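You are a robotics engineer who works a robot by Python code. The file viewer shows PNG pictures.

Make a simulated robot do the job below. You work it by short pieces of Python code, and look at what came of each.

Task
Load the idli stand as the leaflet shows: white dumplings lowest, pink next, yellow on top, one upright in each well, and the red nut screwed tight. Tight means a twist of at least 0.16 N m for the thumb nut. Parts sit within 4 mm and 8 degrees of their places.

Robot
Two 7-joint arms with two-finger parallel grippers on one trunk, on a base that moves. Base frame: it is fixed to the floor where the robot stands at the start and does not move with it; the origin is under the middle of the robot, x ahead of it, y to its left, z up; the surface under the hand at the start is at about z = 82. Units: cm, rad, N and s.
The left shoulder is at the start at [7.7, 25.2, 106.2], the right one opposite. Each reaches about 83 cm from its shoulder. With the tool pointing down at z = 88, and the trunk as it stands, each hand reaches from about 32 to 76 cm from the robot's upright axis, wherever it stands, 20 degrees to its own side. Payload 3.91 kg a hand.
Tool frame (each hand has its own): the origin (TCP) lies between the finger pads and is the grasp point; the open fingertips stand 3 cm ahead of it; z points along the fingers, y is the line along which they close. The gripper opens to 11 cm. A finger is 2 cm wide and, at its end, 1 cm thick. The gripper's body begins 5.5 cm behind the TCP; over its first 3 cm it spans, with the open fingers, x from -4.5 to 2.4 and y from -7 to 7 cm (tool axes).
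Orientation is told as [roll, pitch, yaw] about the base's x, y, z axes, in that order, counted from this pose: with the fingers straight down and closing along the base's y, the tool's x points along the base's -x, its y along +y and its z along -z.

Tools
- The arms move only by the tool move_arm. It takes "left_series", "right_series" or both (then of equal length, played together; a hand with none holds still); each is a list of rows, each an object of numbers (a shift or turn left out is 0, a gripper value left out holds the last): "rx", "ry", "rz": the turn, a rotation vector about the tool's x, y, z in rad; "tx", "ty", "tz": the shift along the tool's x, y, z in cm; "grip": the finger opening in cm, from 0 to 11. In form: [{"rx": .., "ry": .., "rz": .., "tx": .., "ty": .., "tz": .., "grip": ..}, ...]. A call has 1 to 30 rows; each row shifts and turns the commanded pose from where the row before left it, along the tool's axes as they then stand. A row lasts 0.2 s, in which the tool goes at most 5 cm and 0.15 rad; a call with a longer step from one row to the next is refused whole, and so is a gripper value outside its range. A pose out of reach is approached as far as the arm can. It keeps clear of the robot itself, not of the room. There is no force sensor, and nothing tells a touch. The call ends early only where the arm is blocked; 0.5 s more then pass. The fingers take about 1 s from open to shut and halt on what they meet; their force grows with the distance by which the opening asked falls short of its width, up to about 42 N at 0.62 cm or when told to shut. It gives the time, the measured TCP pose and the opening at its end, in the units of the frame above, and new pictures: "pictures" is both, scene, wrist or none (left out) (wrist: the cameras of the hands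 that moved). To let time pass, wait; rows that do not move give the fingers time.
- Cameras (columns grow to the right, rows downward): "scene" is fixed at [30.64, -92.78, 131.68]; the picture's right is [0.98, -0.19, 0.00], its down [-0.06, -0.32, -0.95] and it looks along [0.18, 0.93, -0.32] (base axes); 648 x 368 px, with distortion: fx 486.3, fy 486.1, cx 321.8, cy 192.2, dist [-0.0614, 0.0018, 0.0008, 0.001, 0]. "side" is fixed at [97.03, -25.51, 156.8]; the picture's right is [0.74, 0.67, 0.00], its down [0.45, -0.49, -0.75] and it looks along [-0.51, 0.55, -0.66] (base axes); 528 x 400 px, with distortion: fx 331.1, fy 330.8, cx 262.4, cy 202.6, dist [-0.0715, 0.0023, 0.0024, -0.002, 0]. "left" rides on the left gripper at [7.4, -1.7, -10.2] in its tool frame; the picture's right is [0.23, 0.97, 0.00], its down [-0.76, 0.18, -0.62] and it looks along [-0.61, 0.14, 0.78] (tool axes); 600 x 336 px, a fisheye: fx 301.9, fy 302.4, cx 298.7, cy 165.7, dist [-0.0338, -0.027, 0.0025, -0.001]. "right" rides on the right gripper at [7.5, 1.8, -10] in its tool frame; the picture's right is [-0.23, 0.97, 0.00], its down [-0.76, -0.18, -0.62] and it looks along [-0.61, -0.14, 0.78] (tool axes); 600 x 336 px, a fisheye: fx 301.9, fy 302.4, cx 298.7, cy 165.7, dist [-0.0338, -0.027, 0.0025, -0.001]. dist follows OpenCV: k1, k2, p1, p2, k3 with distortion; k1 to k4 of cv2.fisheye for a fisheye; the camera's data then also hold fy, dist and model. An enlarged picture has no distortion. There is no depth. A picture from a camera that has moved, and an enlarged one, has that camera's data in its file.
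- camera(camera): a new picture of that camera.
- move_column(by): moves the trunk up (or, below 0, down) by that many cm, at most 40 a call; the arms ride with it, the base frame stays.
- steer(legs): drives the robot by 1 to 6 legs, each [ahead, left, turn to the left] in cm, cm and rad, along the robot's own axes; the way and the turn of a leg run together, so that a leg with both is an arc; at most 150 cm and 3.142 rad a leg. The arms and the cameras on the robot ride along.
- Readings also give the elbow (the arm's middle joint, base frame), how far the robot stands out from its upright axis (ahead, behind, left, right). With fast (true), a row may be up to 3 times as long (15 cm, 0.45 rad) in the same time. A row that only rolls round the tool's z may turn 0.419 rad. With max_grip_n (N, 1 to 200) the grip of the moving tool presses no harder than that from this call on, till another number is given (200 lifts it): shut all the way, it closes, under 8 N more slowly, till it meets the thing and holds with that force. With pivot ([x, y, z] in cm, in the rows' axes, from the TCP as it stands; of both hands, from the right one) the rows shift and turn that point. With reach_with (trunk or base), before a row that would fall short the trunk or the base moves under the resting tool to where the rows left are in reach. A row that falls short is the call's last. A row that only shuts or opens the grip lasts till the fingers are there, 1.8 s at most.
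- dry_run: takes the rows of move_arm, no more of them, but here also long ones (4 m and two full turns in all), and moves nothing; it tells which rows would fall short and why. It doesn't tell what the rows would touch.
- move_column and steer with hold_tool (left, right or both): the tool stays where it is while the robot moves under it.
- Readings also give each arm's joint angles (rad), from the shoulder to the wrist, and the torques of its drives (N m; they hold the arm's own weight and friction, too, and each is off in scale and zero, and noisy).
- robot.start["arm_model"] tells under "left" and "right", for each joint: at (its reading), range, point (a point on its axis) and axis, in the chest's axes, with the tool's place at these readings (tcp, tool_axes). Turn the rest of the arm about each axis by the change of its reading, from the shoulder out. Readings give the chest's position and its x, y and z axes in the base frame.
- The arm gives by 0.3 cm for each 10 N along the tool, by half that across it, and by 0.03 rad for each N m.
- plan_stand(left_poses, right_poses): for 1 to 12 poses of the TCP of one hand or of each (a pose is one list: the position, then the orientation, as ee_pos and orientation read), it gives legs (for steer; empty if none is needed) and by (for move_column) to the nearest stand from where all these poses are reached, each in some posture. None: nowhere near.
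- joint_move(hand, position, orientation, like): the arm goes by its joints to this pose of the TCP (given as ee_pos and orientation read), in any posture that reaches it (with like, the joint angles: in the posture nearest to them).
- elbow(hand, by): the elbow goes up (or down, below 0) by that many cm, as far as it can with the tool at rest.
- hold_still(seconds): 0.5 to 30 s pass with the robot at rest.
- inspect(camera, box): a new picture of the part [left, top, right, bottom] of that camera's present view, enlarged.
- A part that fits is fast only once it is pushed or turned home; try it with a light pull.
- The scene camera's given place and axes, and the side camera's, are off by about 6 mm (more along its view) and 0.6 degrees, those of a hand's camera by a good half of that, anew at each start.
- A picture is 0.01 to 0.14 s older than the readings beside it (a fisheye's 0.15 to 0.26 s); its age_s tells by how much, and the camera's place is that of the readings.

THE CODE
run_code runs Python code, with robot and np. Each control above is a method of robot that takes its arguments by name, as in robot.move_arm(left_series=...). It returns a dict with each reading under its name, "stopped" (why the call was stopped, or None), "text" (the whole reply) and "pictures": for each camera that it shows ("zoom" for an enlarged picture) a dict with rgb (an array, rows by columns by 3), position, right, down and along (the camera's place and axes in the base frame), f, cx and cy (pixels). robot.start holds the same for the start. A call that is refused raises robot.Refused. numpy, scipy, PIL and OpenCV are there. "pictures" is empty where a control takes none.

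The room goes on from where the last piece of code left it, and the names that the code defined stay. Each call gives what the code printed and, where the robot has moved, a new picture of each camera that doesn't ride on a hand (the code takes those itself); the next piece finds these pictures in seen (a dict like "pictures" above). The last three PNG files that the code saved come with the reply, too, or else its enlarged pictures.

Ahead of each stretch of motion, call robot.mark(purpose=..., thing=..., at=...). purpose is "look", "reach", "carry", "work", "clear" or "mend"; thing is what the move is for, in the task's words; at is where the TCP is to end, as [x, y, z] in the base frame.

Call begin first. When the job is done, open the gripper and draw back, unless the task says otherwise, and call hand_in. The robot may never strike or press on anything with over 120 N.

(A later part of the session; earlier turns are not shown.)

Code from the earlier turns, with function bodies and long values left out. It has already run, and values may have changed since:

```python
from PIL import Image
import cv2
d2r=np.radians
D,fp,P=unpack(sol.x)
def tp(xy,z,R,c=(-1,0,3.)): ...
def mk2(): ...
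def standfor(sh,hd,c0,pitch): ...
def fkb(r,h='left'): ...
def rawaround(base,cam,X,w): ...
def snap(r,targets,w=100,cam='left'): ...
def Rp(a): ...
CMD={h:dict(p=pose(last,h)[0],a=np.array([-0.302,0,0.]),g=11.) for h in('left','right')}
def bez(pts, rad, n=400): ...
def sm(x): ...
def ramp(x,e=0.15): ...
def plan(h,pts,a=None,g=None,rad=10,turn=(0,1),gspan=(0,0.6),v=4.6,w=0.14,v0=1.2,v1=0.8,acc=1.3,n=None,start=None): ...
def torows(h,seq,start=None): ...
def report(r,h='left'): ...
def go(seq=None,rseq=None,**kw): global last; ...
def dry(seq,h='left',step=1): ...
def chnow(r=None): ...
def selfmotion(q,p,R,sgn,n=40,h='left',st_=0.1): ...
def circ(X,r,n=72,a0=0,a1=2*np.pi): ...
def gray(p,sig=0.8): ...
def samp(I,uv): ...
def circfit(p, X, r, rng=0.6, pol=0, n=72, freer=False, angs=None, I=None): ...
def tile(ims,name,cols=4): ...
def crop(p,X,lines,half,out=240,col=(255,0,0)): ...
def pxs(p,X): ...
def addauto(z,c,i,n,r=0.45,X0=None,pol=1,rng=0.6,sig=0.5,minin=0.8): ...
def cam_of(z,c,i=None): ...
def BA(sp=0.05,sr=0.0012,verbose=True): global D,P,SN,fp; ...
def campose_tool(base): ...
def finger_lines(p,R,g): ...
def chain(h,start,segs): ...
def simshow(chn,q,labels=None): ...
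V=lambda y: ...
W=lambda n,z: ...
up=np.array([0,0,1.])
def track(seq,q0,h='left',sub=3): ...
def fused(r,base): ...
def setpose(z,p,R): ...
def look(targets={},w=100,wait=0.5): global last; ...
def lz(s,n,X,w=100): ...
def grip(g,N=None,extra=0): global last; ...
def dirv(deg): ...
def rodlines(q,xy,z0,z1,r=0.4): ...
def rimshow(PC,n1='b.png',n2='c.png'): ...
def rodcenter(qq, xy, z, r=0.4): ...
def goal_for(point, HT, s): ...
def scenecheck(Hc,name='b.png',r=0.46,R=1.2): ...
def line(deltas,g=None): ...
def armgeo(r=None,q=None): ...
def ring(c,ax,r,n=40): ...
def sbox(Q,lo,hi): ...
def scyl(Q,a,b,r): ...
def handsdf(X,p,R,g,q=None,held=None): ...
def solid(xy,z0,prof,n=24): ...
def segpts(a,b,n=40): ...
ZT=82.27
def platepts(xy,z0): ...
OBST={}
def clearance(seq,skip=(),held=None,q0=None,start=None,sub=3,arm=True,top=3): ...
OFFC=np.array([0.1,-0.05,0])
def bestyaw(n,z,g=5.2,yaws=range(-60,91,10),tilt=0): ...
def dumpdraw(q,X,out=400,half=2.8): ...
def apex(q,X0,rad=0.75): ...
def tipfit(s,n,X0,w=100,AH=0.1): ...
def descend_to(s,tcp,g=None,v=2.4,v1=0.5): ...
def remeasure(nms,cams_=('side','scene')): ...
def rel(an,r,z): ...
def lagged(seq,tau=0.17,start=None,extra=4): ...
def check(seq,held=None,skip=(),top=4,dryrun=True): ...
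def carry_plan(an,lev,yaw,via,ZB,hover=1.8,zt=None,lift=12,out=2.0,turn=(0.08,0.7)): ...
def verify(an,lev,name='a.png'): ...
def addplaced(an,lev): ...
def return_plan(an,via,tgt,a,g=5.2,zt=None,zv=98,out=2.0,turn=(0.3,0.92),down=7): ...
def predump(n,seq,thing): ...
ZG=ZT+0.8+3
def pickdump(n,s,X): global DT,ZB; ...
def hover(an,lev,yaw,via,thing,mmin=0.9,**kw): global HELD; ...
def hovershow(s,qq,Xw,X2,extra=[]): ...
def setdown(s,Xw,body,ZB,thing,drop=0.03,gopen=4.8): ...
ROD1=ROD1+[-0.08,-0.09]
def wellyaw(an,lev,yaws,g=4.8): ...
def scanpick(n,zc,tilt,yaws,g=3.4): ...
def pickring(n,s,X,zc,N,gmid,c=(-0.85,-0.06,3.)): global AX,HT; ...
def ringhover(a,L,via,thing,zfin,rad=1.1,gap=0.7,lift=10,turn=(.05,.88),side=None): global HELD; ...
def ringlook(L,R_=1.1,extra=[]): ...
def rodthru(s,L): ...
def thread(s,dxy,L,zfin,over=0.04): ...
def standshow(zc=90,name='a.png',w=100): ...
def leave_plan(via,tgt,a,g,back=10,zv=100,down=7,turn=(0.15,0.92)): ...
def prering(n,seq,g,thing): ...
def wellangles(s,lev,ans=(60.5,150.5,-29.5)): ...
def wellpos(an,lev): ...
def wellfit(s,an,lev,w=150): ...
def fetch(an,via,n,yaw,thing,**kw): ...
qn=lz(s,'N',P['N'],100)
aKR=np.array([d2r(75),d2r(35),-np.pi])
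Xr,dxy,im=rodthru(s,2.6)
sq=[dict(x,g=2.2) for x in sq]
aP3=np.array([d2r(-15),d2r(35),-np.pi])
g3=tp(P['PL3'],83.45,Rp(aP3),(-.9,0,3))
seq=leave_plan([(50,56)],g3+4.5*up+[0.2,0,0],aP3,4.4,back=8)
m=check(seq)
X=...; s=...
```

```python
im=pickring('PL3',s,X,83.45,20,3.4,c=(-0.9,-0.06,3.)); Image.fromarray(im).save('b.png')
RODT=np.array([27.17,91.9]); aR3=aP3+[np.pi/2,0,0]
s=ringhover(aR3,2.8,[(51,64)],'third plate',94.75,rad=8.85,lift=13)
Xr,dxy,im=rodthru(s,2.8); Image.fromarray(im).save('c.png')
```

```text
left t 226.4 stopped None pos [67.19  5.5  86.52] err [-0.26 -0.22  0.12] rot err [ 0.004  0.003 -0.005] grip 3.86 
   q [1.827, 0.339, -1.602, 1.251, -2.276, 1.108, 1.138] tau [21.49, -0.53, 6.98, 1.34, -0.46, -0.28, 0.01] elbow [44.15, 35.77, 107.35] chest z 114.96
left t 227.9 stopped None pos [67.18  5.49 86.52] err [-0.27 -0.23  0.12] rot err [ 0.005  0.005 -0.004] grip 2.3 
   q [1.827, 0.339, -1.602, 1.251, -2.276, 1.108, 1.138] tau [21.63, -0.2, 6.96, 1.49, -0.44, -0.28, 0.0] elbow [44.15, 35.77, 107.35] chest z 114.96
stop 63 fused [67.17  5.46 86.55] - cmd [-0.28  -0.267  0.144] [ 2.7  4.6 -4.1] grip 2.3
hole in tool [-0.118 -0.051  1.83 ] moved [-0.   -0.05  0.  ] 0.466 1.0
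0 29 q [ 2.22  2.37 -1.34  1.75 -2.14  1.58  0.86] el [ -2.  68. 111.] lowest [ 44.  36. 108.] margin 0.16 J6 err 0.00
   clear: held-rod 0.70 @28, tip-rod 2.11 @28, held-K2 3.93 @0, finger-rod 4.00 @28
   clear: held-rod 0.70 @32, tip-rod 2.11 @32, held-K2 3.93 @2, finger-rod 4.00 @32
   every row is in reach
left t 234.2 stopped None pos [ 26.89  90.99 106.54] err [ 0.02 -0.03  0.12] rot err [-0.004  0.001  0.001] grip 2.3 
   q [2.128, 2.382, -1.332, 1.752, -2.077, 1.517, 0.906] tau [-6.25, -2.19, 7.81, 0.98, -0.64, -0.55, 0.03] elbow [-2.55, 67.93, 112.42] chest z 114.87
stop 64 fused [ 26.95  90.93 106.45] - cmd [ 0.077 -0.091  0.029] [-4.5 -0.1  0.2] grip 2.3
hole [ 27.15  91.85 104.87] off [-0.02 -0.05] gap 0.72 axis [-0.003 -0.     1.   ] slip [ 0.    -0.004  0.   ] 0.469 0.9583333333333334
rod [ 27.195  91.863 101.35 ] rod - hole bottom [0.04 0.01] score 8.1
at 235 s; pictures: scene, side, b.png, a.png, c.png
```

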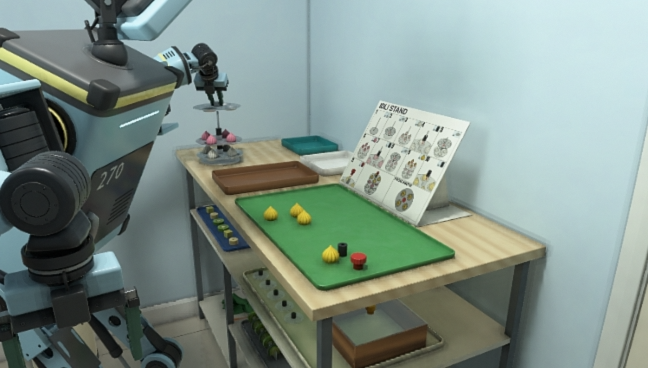

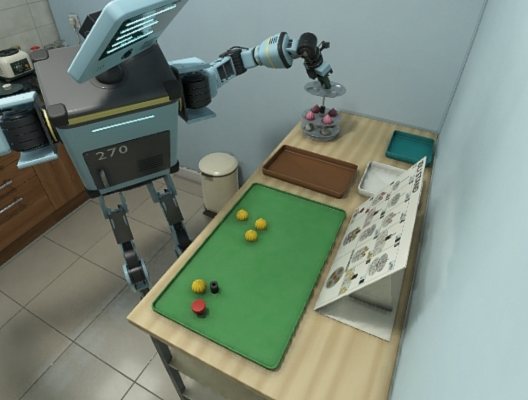

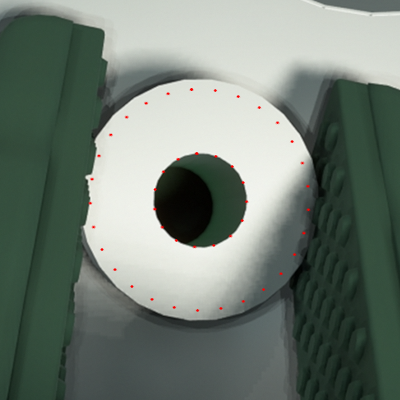

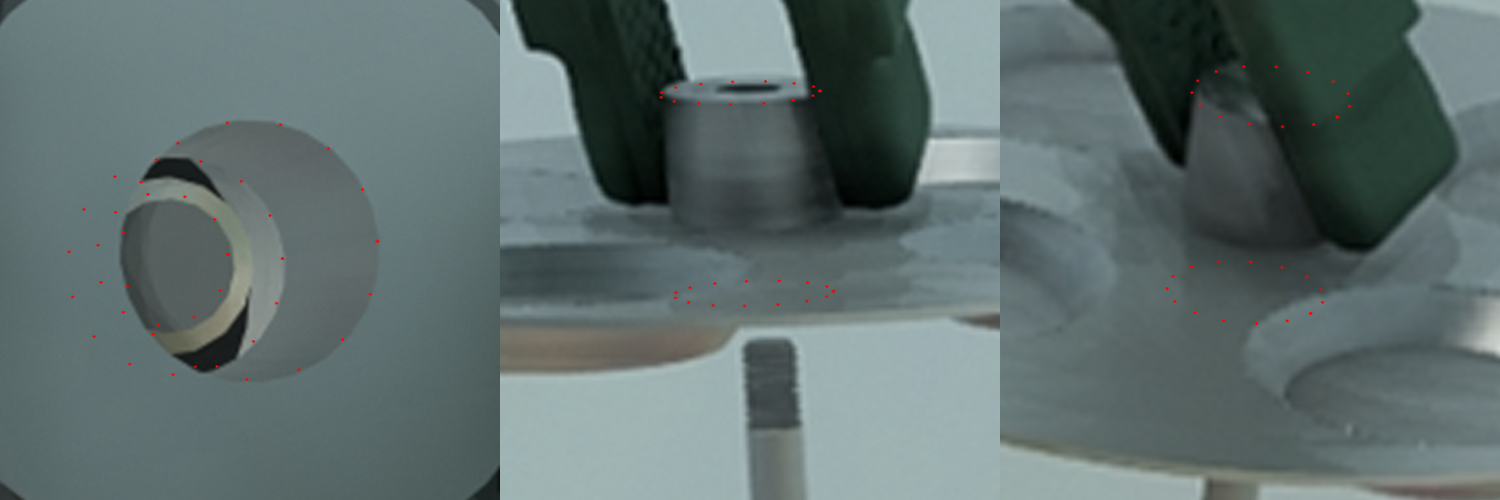

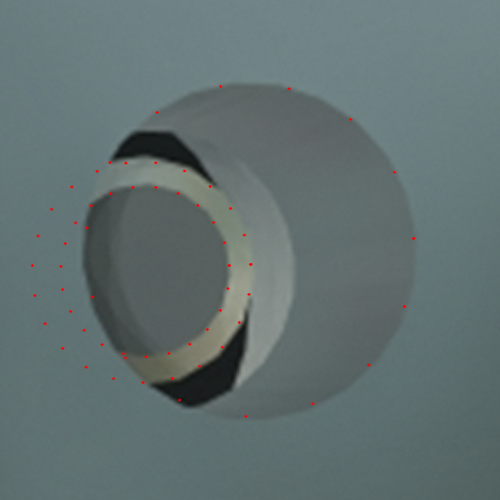

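```python
s=thread(s,dxy,2.8,94.75,over=-0.02)
standshow(95)
```

```text
left t 236.2 stopped None pos [ 26.85  91.05 104.85] err [-0.06  0.02 -0.04] rot err [-0.004  0.001  0.001] grip 2.3 
   q [2.138, 2.395, -1.379, 1.761, -2.091, 1.482, 0.922] tau [-6.36, -1.52, 8.09, 1.44, -0.56, -0.49, -0.02] elbow [-2.84, 67.91, 112.21] chest z 114.87
stop 65 fused [ 26.88  90.99 104.84] - cmd [-0.033 -0.032 -0.055] [-3.6  0.3  1.6] grip 2.3
in by 0.88 held up by -0.08 slip [-0.    -0.003  0.   ] 0.469
   clear: tip-rod -0.49 @1, finger-rod -0.47 @5, mount-rod 1.94 @5, body-rod 3.92 @5
left t 237.7 stopped None pos [26.94 91.1  99.31] err [0.03 0.07 0.16] rot err [-0.004  0.001  0.001] grip 2.3 
   q [2.199, 2.423, -1.555, 1.778, -2.168, 1.372, 0.972] tau [-6.23, -2.48, 8.62, 1.42, -0.58, -0.44, -0.01] elbow [-3.5, 67.2, 110.54] chest z 115.22
stop 66 fused [26.88 91.1  99.25] - cmd [-0.028  0.071  0.09 ] [-4.2  1.4  1.4] grip 2.3
hole [27.08 92.03 97.67] held up by 0.06
at 238 s; pictures: scene, side, b.png, a.png
```

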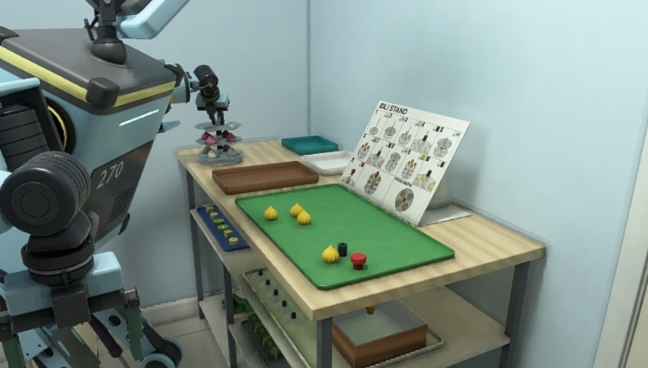

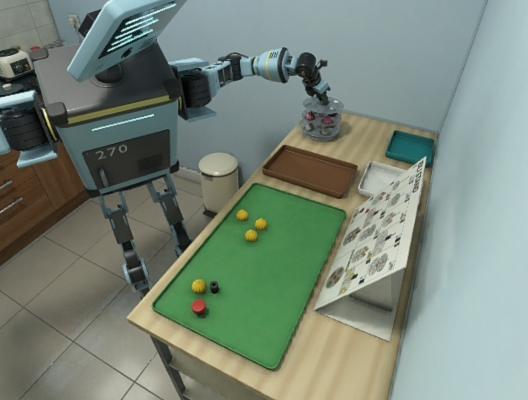

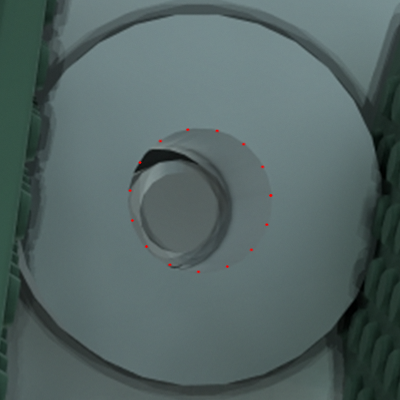

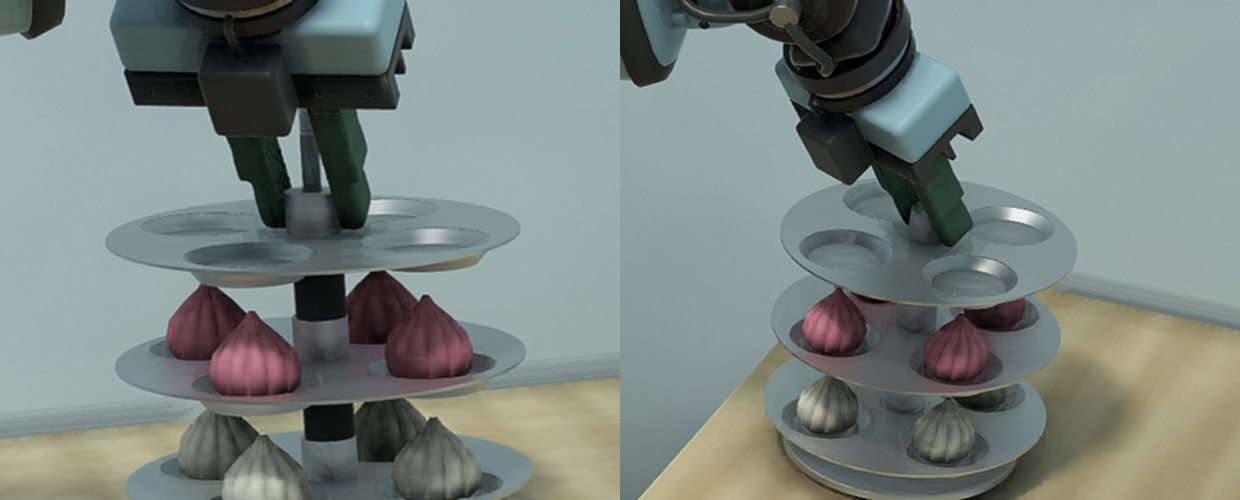

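```python
robot.mark(purpose='clear',thing='third plate',at=[float(x) for x in CMD['left']['p']]); grip(4.0)
OBST['L3']=platepts(ROD1,94.78)
s=look(); wellangles(s,2)
def vz(v,zt): return np.array([v[0],v[1],v[2] if len(v)>2 and v[2]>0 else zt])
def carry_plan(an,lev,yaw,via,ZB,hover=1.8,zt=None,lift=12,out=2.0,turn=(0.08,0.7)):
    wp=wellpos(an,lev); fin=wp+[0,0,-0.6+ZB+hover]-OFFC+0.3*dirv(an)*(out>0); p0=CMD['left']['p']; zt=zt or max(99,fin[2]+4); ov=fin+out*dirv(an)
    pts=[np.array([p0[0],p0[1],min(zt,p0[2]+lift)])]+[vz(v,zt) for v in via]+[np.array([ov[0],ov[1],zt]),fin]
    return plan('left',pts,a=V(yaw),rad=[(12,12)]+[10]*len(via)+[(4,4)],turn=turn,v0=0.8,v1=0.5,acc=0.9)
def return_plan(an,via,tgt,a,g=5.2,zt=None,zv=98,out=2.0,turn=(0.3,0.92),down=7):
    p0=CMD['left']['p']; zt=zt or max(99,p0[2]+6); ov=p0+out*dirv(an); tgt=np.array(tgt)-OFFC*[0,1,0]
    pts=[p0+[0,0,3]+0.1*dirv(an),np.array([ov[0],ov[1],zt])]+[vz(v,zt) for v in via]+[np.array([tgt[0],tgt[1],min(zv,tgt[2]+down)]),tgt]
    return plan('left',pts,a=a,g=g,rad=[1.5,(4,4)]+[10]*len(via)+[(14,down)],turn=turn,gspan=(.4,.8),v0=0.7,v1=0.7,acc=1.0)
for n in('Y1','Y2','Y3','Y4'): print(n,bestyaw(n,ZG))
seq=leave_plan([(44,58)],W('Y1',ZG+4.0)+[.1,0,0],V(-10),5.2,back=7,zv=99); m=check(seq)
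if m>0.3:
    s,q,X,sc=predump('Y1',seq,'yellow dumpling'); tile([dumpdraw(q,X,400),cv2.resize(s['base']['rgb'],(714,400))[:,157:557]],'a.png',2); standshow(93,'b.png',120)
```

```text
left t 238.3 stopped None pos [26.92 91.11 99.32] err [0.01 0.08 0.17] rot err [-0.004  0.001  0.001] grip 3.98 
   q [2.199, 2.423, -1.555, 1.778, -2.168, 1.37, 0.972] tau [-7.26, -3.65, 7.93, 1.49, -0.41, -0.35, -0.04] elbow [-3.5, 67.2, 110.54] chest z 115.22
stop 67 fused [26.89 91.1  99.26] - cmd [-0.028  0.072  0.103] [-3.6  1.5  0.9] grip 3.98
60.5 [-0.04  0.24  0.  ] 2.736 0.79
150.5 [-0.    0.14  0.  ] 2.755 0.49
-29.5 [0.01 0.22 0.  ] 2.737 0.41
angle 150.9 centre [27.09 91.99 95.77]
Y1 [(-60, 0.9), (-50, 1.0), (-40, 1.1), (-30, 1.4), (-20, 1.7), (-10, 2.2), (0, 2.7), (10, 3.3), (20, 3.5), (30, 2.9), (40, 2.3), (50, 1.9), (60, 1.5), (70, 1.2), (80, 1.0), (90, 1.0)]
Y2 [(-60, 1.7), (-50, 2.0), (-40, 1.5), (-30, 0.9), (-20, 0.4), (-10, 0.1), (0, 0.1), (10, 0.2), (20, 0.1), (30, 0.1), (40, 0.3), (50, 0.8), (60, 1.4), (70, 1.9), (80, 1.7), (90, 1.7)]
Y3 [(-60, 2.6), (-50, 2.1), (-40, 1.5), (-30, 0.9), (-20, 0.5), (-10, 0.2), (0, 0.1), (10, 0.2), (20, 0.1), (30, 0.2), (40, 0.4), (50, 0.8), (60, 1.4), (70, 2.0), (80, 2.4), (90, 2.9)]
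Y4 [(-60, -0.5), (-50, -0.4), (-40, -0.4), (-30, -0.3), (-20, 0.2), (-10, 0.7), (0, 1.2), (10, 1.7), (20, 1.3), (30, 1.0), (40, 0.9), (50, 1.0), (60, 0.9), (70, 0.9), (80, 0.7), (90, 0.2)]
0 21 q [ 1.93  1.07 -1.65  2.3  -1.72  1.48  1.36] el [ 37.  59. 112.] lowest [ -4.  67. 111.] margin 0.11 J2 err 0.00
   clear: tip-L3 0.66 @0, finger-L3 1.33 @0, tip-rod 1.35 @2, finger-rod 1.41 @0
   clear: tip-L3 0.55 @0, tip-rod 1.18 @2, finger-L3 1.18 @0, finger-rod 1.41 @0
   every row is in reach
left t 243.4 stopped None pos [40.82 27.98 90.19] err [-0.17 -0.16  0.12] rot err [0.003 0.004 0.001] grip 5.22 
   q [1.92, 1.07, -1.63, 2.3, -1.71, 1.492, 1.367] tau [12.05, 1.23, 6.24, 1.56, -0.09, -0.14, 0.01] elbow [36.77, 58.59, 111.9] chest z 115.15
stop 68 fused [40.8  28.03 90.19] - cmd [-0.183 -0.116  0.121] [1.  1.5 1. ] grip 5.22
Y1 [-0.16 -0.02  0.  ] 0.42
at 244 s; pictures: scene, side, a.png, b.png
```

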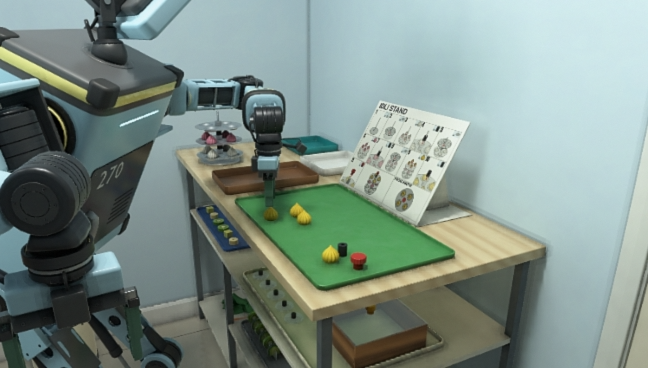

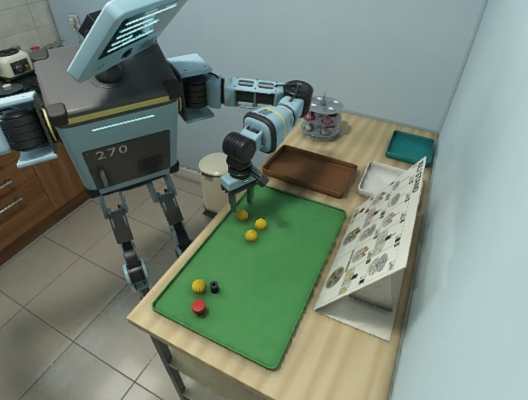

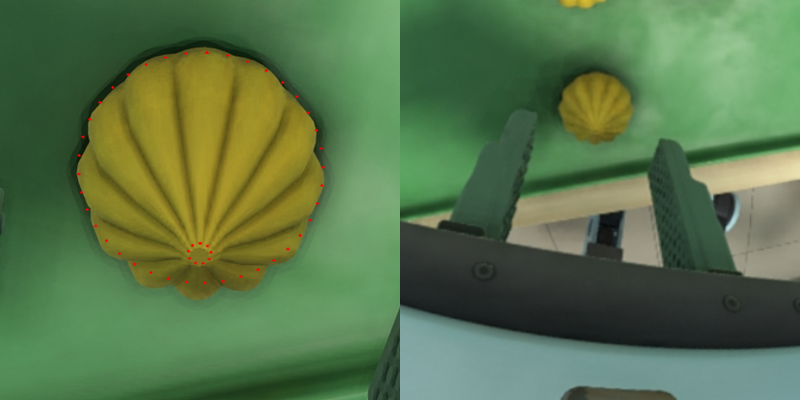

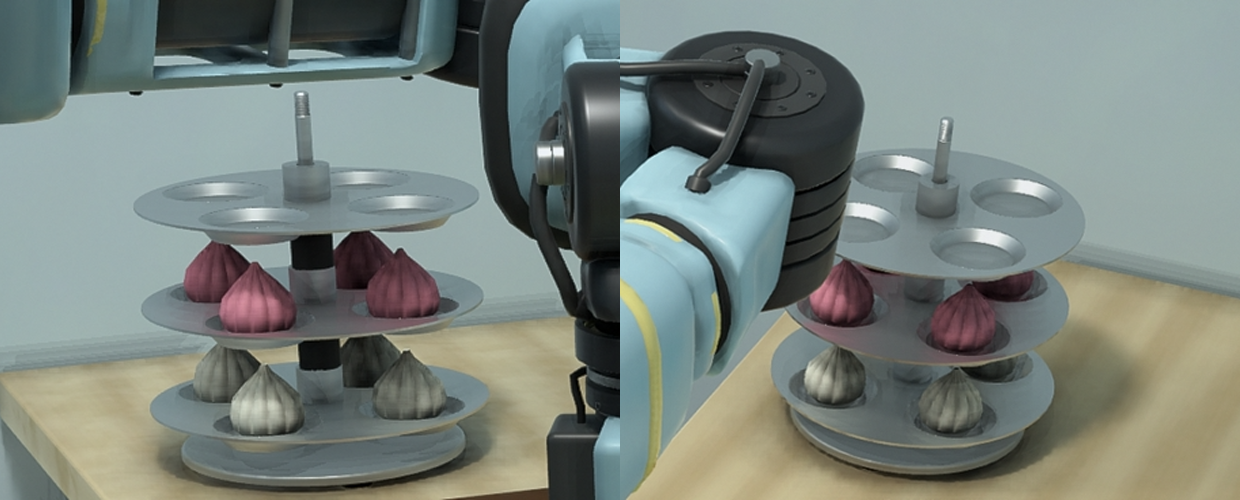

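```python
q0,X0=pickdump('Y1',s,X)
s,qq,Xw,X2,T2=hover(60.5,2,15,[(43,62,102),rel(-10,10,0)],'yellow dumpling',zt=104,out=0.5)
hovershow(s,qq,Xw,X2,[dumpdraw(q0,X0,400)])
```

```text
left t 244.8 stopped None pos [40.68 28.14 86.13] err [-0.22  0.01  0.18] rot err [0.002 0.002 0.001] grip 5.22 
   q [1.831, 1.056, -1.67, 2.274, -1.822, 1.429, 1.368] tau [12.3, 1.53, 6.12, 2.37, -0.04, -0.09, 0.02] elbow [37.12, 58.22, 110.13] chest z 115.16
left t 246.2 stopped None pos [40.66 28.15 86.14] err [-0.24  0.02  0.19] rot err [0.002 0.002 0.001] grip 3.7 
   q [1.829, 1.058, -1.67, 2.274, -1.824, 1.429, 1.368] tau [12.57, 1.09, 6.29, 2.06, 0.04, -0.04, -0.03] elbow [37.12, 58.22, 110.13] chest z 115.16
stop 69 fused [40.7  28.09 86.12] - cmd [-0.203 -0.036  0.167] [1.1 1.2 0.3] grip 3.7
tip in tool [ 0.01 -0.06  0.22] moved [-0.    0.08  0.  ] score 0.42 TCP above base 3.85
0 23 q [ 2.05  1.87 -1.29  0.67 -1.81  1.75 -0.66] el [ 14.  71. 115.] lowest [ 37.  58. 111.] margin 0.16 J6 err 0.00
   clear: held-L3 1.23 @22, tip-L3 2.05 @22, finger-rod 2.63 @22, tip-rod 3.20 @20
   clear: held-L3 1.24 @26, tip-L3 2.05 @26, finger-rod 2.63 @26, held-Y2 3.36 @1
   every row is in reach
left t 251.3 stopped None pos [ 29.85  96.83 100.87] err [0.05 0.01 0.05] rot err [-0.003 -0.001 -0.001] grip 3.7 
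   q [1.827, 1.894, -1.276, 0.663, -1.609, 1.684, -0.656] tau [-2.99, 4.03, 4.31, 0.5, 0.07, -0.13, 0.0] elbow [13.35, 70.91, 116.38] chest z 114.95
stop 70 fused [ 29.85  96.8  100.86] - cmd [ 0.049 -0.017  0.047] [-1.1 -0.4  2.7] grip 3.7
well [-0.03  0.16  0.  ] 0.46 bottom [-0.04  0.17 -0.6 ] 0.62 free r 2.755
tip in tool [ 0.03 -0.07  0.22] 0.42
at 252 s; pictures: scene, side, a.png
```

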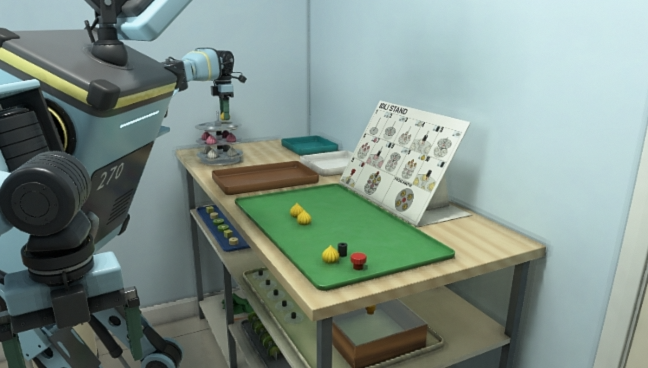

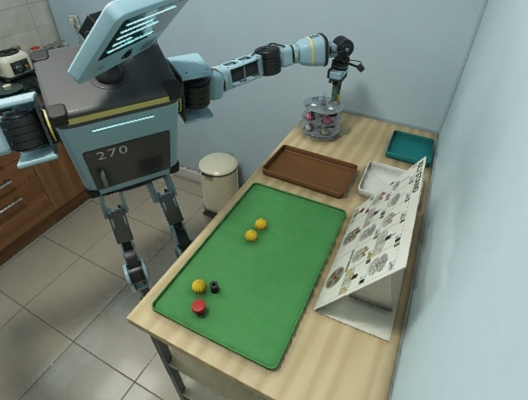

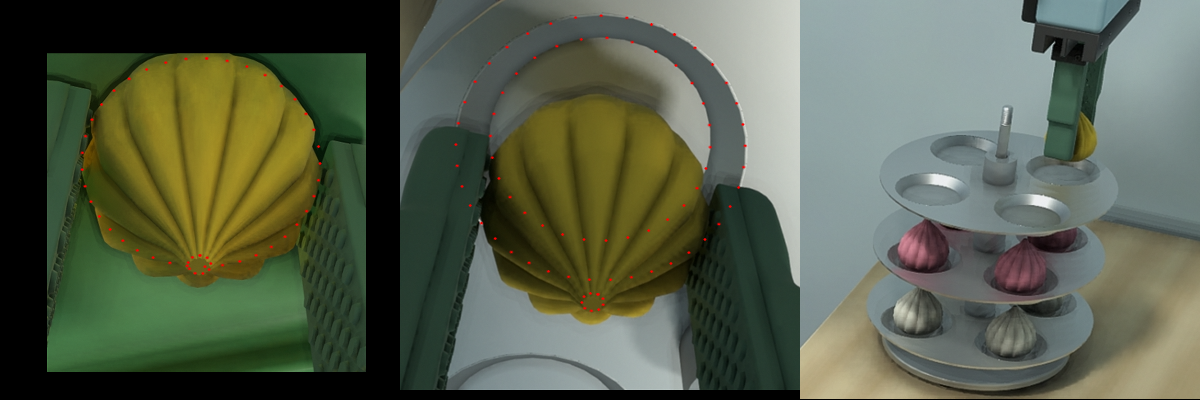

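```python
setdown(s,Xw,T2+[0.04,0,0]*np.array([-1,0,0]),ZB,'yellow dumpling',drop=0.06); s=verify(60.5,2); addplaced(60.5,2)
```

```text
left t 252.8 stopped None pos [29.68 96.59 99.19] err [-0.01 -0.04  0.16] rot err [-0.001  0.001  0.001] grip 3.7 
   q [1.93, 1.913, -1.377, 0.714, -1.621, 1.66, -0.634] tau [-2.42, 2.5, 4.68, 1.22, 0.1, -0.07, -0.01] elbow [12.98, 70.97, 115.44] chest z 114.99
left t 253.4 stopped None pos [29.67 96.6  99.19] err [-0.02 -0.03  0.16] rot err [-0.001 -0.    -0.001] grip 4.83 
   q [1.93, 1.913, -1.377, 0.714, -1.621, 1.66, -0.634] tau [-2.48, 1.28, 4.62, 0.72, 0.02, -0.07, -0.02] elbow [12.98, 70.97, 115.44] chest z 114.99
stop 71 fused [29.69 96.58 99.13] - cmd [ 0.004 -0.056  0.104] [-0.5 -1.7 -0.2] grip 4.83
well [-0.04  0.16  0.  ] 0.54 bottom [-0.04  0.18 -0.6 ] 0.58 free r 2.748
dumpling - well [ 0.03 -0.04  3.08] 0.39
at 254 s; pictures: scene, side, a.png
```

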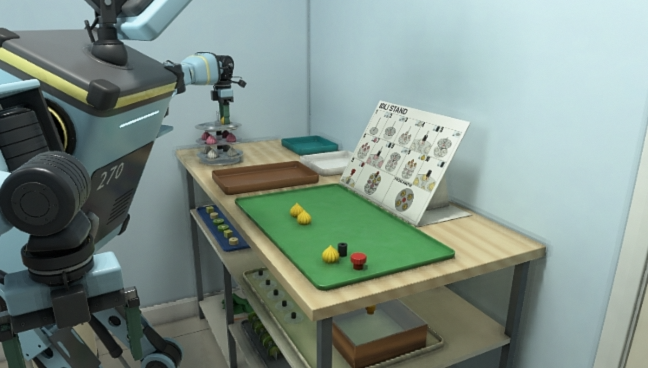

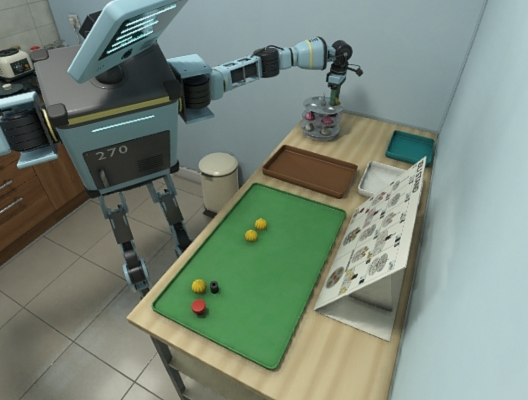

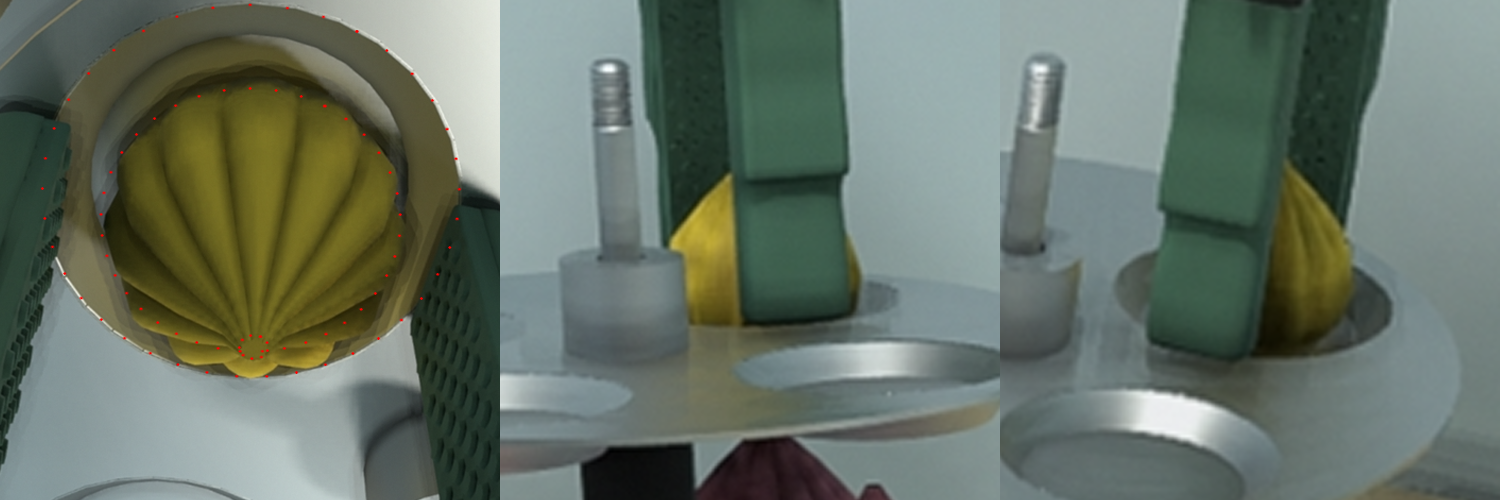

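```python
ROD1=ROD1+[-0.02,0.12]
q0,X0=fetch(60.5,[rel(-10,10,0),(44,62,102)],'Y2',-46,'yellow dumpling',zt=104,out=0.5,turn=(0.2,0.92))
s,qq,Xw,X2,T2=hover(-119.5,2,20,[(43,56,101)],'yellow dumpling',zt=103.5,out=0.5,turn=(0.08,0.85))
hovershow(s,qq,Xw,X2,[dumpdraw(q0,X0,400)])
```

```text
0 22 q [ 1.77  1.05 -1.42  2.06 -1.72  1.57  0.5 ] el [ 37.  58. 110.] lowest [ 37.  58. 110.] margin 0.23 J6 err 0.00
   clear: tip-d2_60 0.44 @0, finger-d2_60 1.53 @0, finger-rod 2.51 @1
   clear: tip-d2_60 0.42 @0, finger-d2_60 1.37 @0, finger-rod 2.49 @1
   every row is in reach
grasp clearance 1.89
left t 258.8 stopped None pos [47.94 29.06 90.14] err [-0.17 -0.17  0.07] rot err [ 0.006  0.003 -0.003] grip 5.13 
   q [1.766, 1.044, -1.415, 2.058, -1.719, 1.573, 0.501] tau [14.36, 2.46, 7.4, 1.56, 0.08, -0.02, -0.04] elbow [37.17, 58.09, 109.63] chest z 115.21
stop 72 fused [48.01 29.12 90.21] - cmd [-0.1   -0.112  0.137] [ 3.7  3.1 -4. ] grip 5.13
Y2 [-0.06  0.03  0.  ] 0.37
left t 260.2 stopped None pos [47.91 29.18 85.98] err [-0.2  -0.09  0.05] rot err [ 0.004  0.004 -0.004] grip 5.13 
   q [1.688, 1.031, -1.447, 2.028, -1.799, 1.499, 0.492] tau [14.01, 2.12, 7.02, 1.95, -0.05, -0.1, -0.02] elbow [36.91, 57.5, 108.08] chest z 115.21
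left t 261.5 stopped None pos [47.91 29.18 85.99] err [-0.2  -0.09  0.06] rot err [ 0.004  0.004 -0.004] grip 3.59 
   q [1.688, 1.033, -1.447, 2.028, -1.799, 1.499, 0.49] tau [13.9, 2.68, 7.17, 2.11, -0.01, -0.15, -0.04] elbow [36.73, 57.98, 108.04] chest z 115.21
stop 73 fused [47.95 29.14 86.04] - cmd [-0.161 -0.127  0.108] [ 3.7  3.8 -3.1] grip 3.59
tip in tool [-0.02 -0.04  0.15] moved [-0.08 -0.02  0.  ] score 0.36 TCP above base 3.77
0 21 q [ 1.94  2.32 -1.41  1.47 -1.52  1.67 -0.19] el [ -0.  69. 117.] lowest [ 37.  58. 109.] margin 0.23 J2 err 0.00
   clear: held-L3 1.23 @20, tip-Y3 1.87 @0, held-Y3 1.94 @0, tip-L3 2.00 @20
   clear: held-L3 1.24 @24, tip-Y3 1.86 @0, held-Y3 1.94 @0, tip-L3 2.01 @24
   every row is in reach
left t 266.2 stopped None pos [ 24.23  86.92 100.8 ] err [ 0.07 -0.1   0.06] rot err [-0.003 -0.001  0.002] grip 3.59 
   q [1.958, 2.321, -1.396, 1.47, -1.525, 1.693, -0.192] tau [-7.03, 1.36, 7.45, 0.1, 0.1, 0.0, 0.03] elbow [-0.6, 68.78, 115.79] chest z 114.75
stop 74 fused [ 24.22  86.91 100.81] - cmd [ 0.061 -0.108  0.067] [-3.1 -1.1  1.6] grip 3.59
well [ 0.09 -0.01  0.  ] 0.51 bottom [ 0.09 -0.   -0.6 ] 0.53 free r 2.745
tip in tool [-0.11 -0.01  0.15] 0.35
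at 267 s; pictures: scene, side, a.png
```

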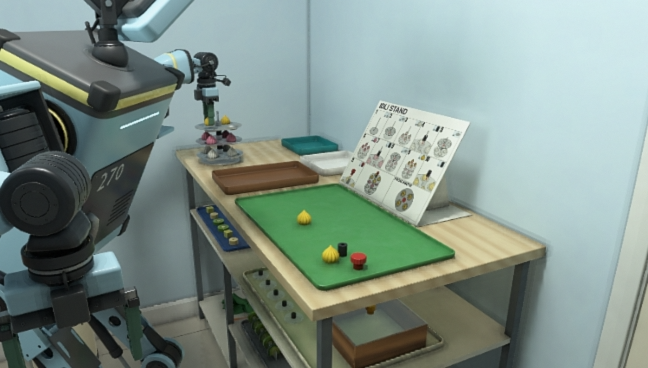

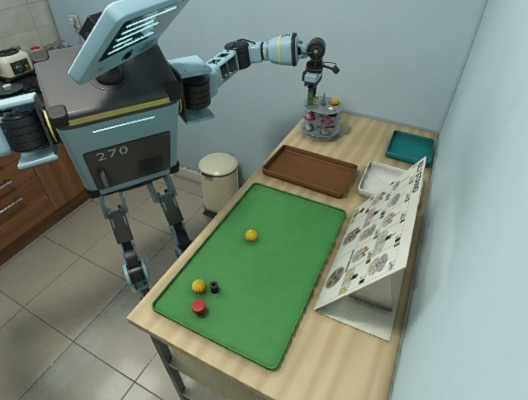

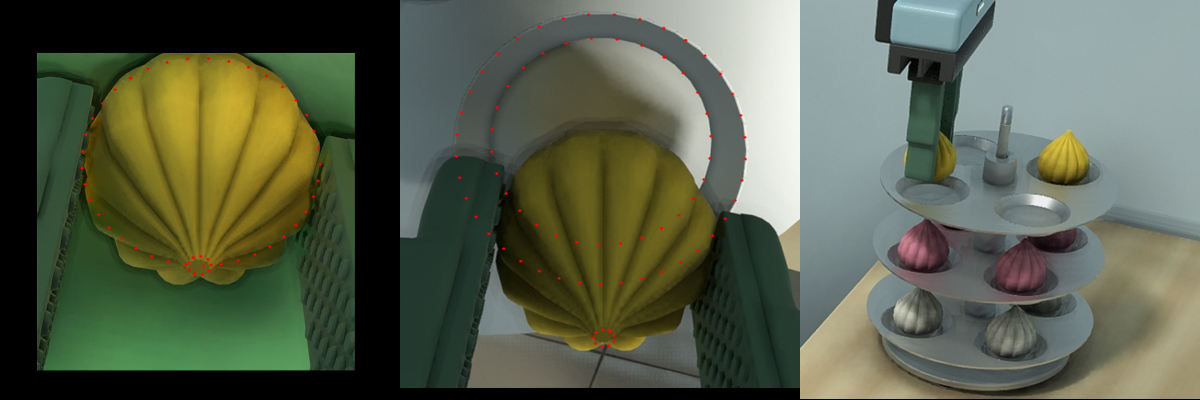

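```python
setdown(s,Xw,(-0.03,-0.05),ZB,'yellow dumpling',drop=0.05); s=verify(-119.5,2); addplaced(-119.5,2)
```

```text
left t 267.7 stopped None pos [24.33 87.09 99.  ] err [-0.15 -0.21  0.08] rot err [-0.003 -0.001  0.002] grip 3.59 
   q [1.972, 2.313, -1.45, 1.461, -1.534, 1.649, -0.195] tau [-6.47, 1.07, 7.48, 0.68, 0.03, -0.14, 0.02] elbow [-0.11, 68.63, 115.64] chest z 114.79
left t 268.3 stopped None pos [24.34 87.09 99.01] err [-0.14 -0.21  0.09] rot err [-0.001 -0.     0.002] grip 4.83 
   q [1.972, 2.313, -1.45, 1.461, -1.534, 1.649, -0.195] tau [-6.65, 0.96, 7.35, -0.03, 0.03, -0.05, -0.02] elbow [-0.11, 68.63, 115.64] chest z 114.79
stop 75 fused [24.43 87.19 99.  ] - cmd [-0.057 -0.11   0.077] [-2.  -1.7  1.3] grip 4.83
well [-0.08  0.    0.  ] 0.46 bottom [-0.08  0.03 -0.6 ] 0.52 free r 2.747
dumpling - well [-0.02  0.01  3.08] 0.35
at 269 s; pictures: scene, side, a.png
```

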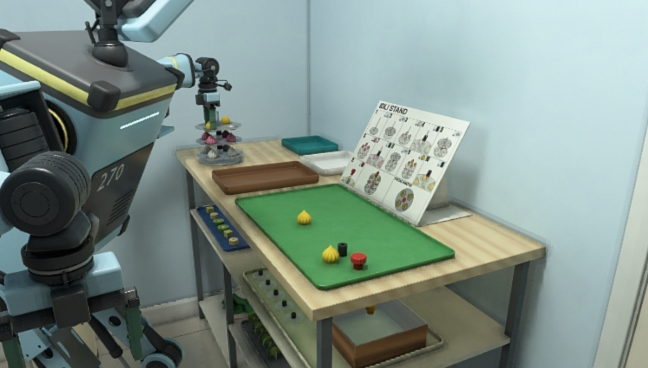

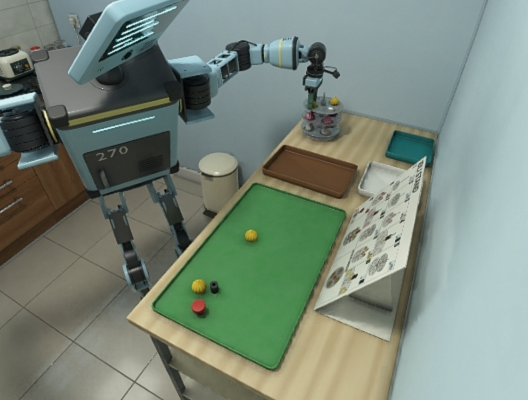

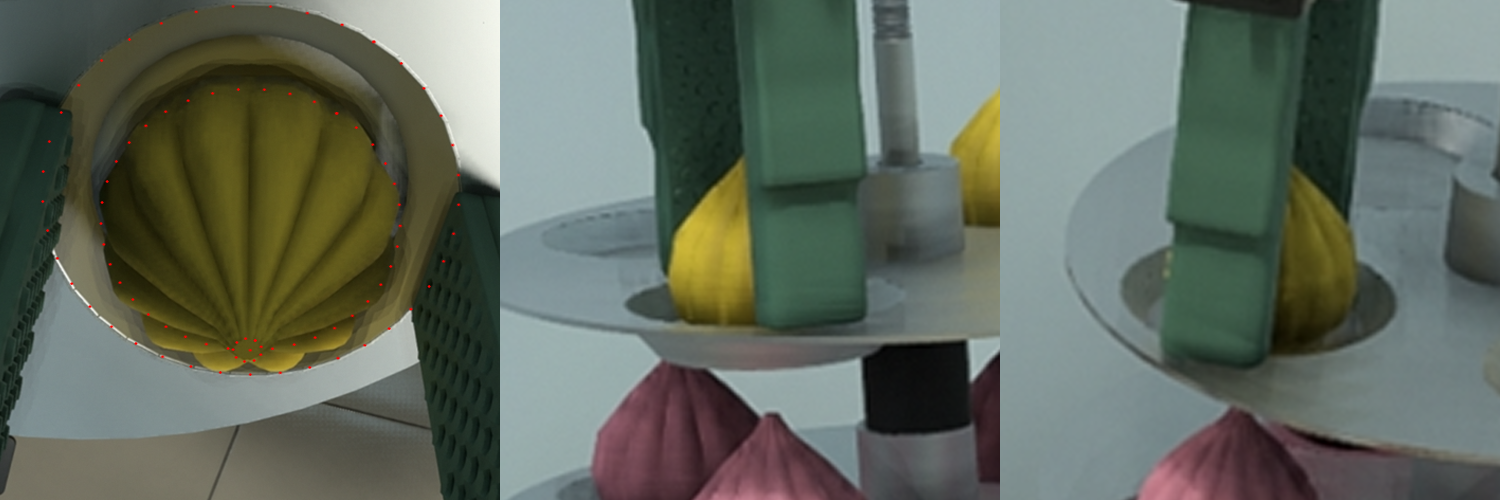

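```python
q0,X0=fetch(-119.5,[(43,56,101)],'Y3',-5,'yellow dumpling',zt=104,out=0.5,turn=(0.25,0.92))
s,qq,Xw,X2,T2=hover(150.5,2,5,[(43,56,101),rel(-140,9,0)],'yellow dumpling',zt=104.5,out=0.5)
hovershow(s,qq,Xw,X2,[dumpdraw(q0,X0,400)])
```

```text
0 21 q [ 1.76  0.87 -1.38  1.96 -1.74  1.62  1.28] el [ 40.  53. 108.] lowest [ 40.  53. 108.] margin 0.25 J2 err 0.00
   clear: tip-d2_-119 0.43 @0, finger-d2_-119 1.46 @0, finger-rod 2.58 @1
   clear: tip-L3 0.38 @0, tip-d2_-119 0.43 @0, finger-d2_-119 1.29 @0
   every row is in reach
grasp clearance 9.07
left t 273.4 stopped None pos [49.13 23.59 90.06] err [-0.07 -0.03 -0.01] rot err [-0.001  0.    -0.001] grip 5.21 
   q [1.709, 0.862, -1.326, 1.957, -1.765, 1.646, 1.278] tau [15.71, 1.88, 7.21, 2.13, -0.08, -0.14, 0.04] elbow [39.96, 52.9, 107.56] chest z 115.1
stop 76 fused [49.08 23.53 90.11] - cmd [-0.12  -0.092  0.037] [-0.9 -1.3 -0.8] grip 5.21
Y3 [-0.09 -0.01  0.  ] 0.39
left t 274.9 stopped None pos [49.07 23.42 85.93] err [-0.15 -0.18 -0.1 ] rot err [-0.001  0.     0.001] grip 5.21 
   q [1.639, 0.852, -1.358, 1.927, -1.838, 1.578, 1.262] tau [15.22, 1.45, 7.01, 2.25, -0.06, -0.12, 0.0] elbow [39.3, 52.82, 105.57] chest z 115.1
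left t 276.4 stopped None pos [49.06 23.41 85.93] err [-0.16 -0.19 -0.1 ] rot err [-0.001  0.     0.001] grip 3.64 
   q [1.639, 0.852, -1.358, 1.927, -1.838, 1.578, 1.262] tau [15.48, 1.96, 7.05, 2.35, -0.02, -0.08, -0.03] elbow [39.3, 52.82, 105.57] chest z 115.1
stop 77 fused [49.08 23.43 86.04] - cmd [-0.138 -0.171  0.011] [-1.  -0.1 -0.2] grip 3.64
tip in tool [-0.04 -0.05  0.16] moved [-0.06 -0.08  0.  ] score 0.4 TCP above base 3.77
0 25 q [ 1.87  2.19 -1.41  1.04 -1.51  1.64 -0.75] el [  4.  70. 117.] lowest [ 40.  53. 106.] margin 0.15 J2 err 0.00
   clear: held-L3 1.23 @24, held-d2_-119 1.90 @19, tip-L3 2.00 @24, tip-d2_-119 2.54 @18
   clear: held-L3 1.24 @28, held-d2_-119 1.72 @20, tip-L3 2.01 @28, tip-d2_-119 2.35 @19
   every row is in reach
left t 281.8 stopped None pos [ 21.88  94.65 100.8 ] err [-0.13 -0.14  0.06] rot err [ 0.003  0.002 -0.004] grip 3.64 
   q [1.88, 2.194, -1.407, 1.042, -1.518, 1.649, -0.754] tau [-6.28, 2.74, 6.32, -0.03, 0.04, -0.15, 0.01] elbow [3.6, 70.05, 117.27] chest z 115.12
stop 78 fused [ 21.98  94.71 100.81] - cmd [-0.027 -0.076  0.07 ] [ 3.4  0.7 -3.2] grip 3.64
well [0.05 0.04 0.  ] 0.55 bottom [ 0.05  0.05 -0.6 ] 0.58 free r 2.744
tip in tool [ 0.   -0.06  0.16] 0.37
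at 282 s; pictures: scene, side, a.png
```

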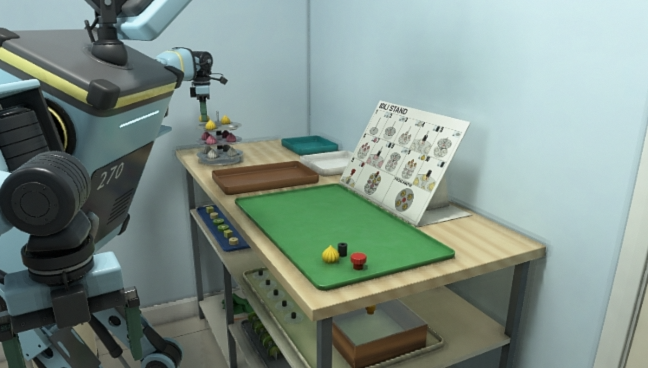

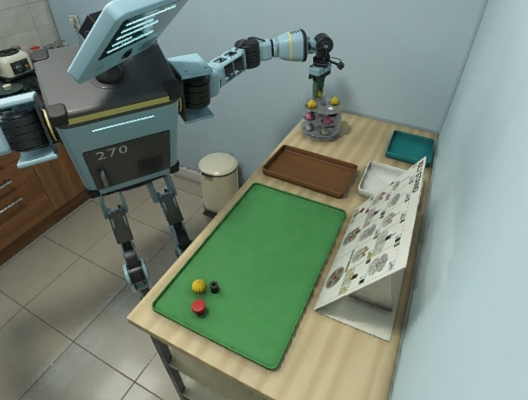

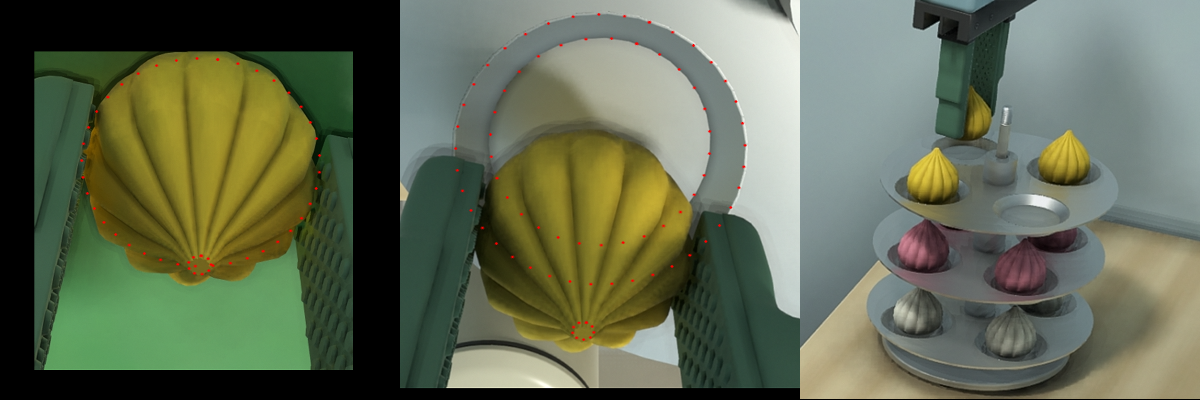

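```python
setdown(s,Xw,(-0.03,-0.06),ZB,'yellow dumpling',drop=0.07); s=verify(150.5,2); addplaced(150.5,2)
```

```text
left t 283.4 stopped None pos [22.51 94.54 99.08] err [ 0.02 -0.1   0.14] rot err [ 0.003  0.002 -0.004] grip 3.64 
   q [1.906, 2.189, -1.463, 1.059, -1.515, 1.609, -0.737] tau [-6.23, 1.6, 6.19, 0.43, 0.11, -0.1, 0.01] elbow [3.63, 70.17, 116.63] chest z 115.12
left t 284.0 stopped None pos [22.55 94.53 99.08] err [ 0.06 -0.11  0.14] rot err [ 0.003  0.002 -0.004] grip 4.85 
   q [1.906, 2.19, -1.463, 1.061, -1.515, 1.609, -0.737] tau [-6.42, 2.59, 6.41, 0.03, 0.03, -0.11, 0.01] elbow [3.63, 70.17, 116.63] chest z 115.12
stop 79 fused [22.53 94.56 99.06] - cmd [ 0.039 -0.084  0.111] [ 4.4  1.4 -3. ] grip 4.85
well [0.04 0.11 0.  ] 0.51 bottom [ 0.04  0.13 -0.6 ] 0.6 free r 2.73
dumpling - well [ 0.02 -0.04  3.08] 0.39
at 285 s; pictures: scene, side, a.png
```

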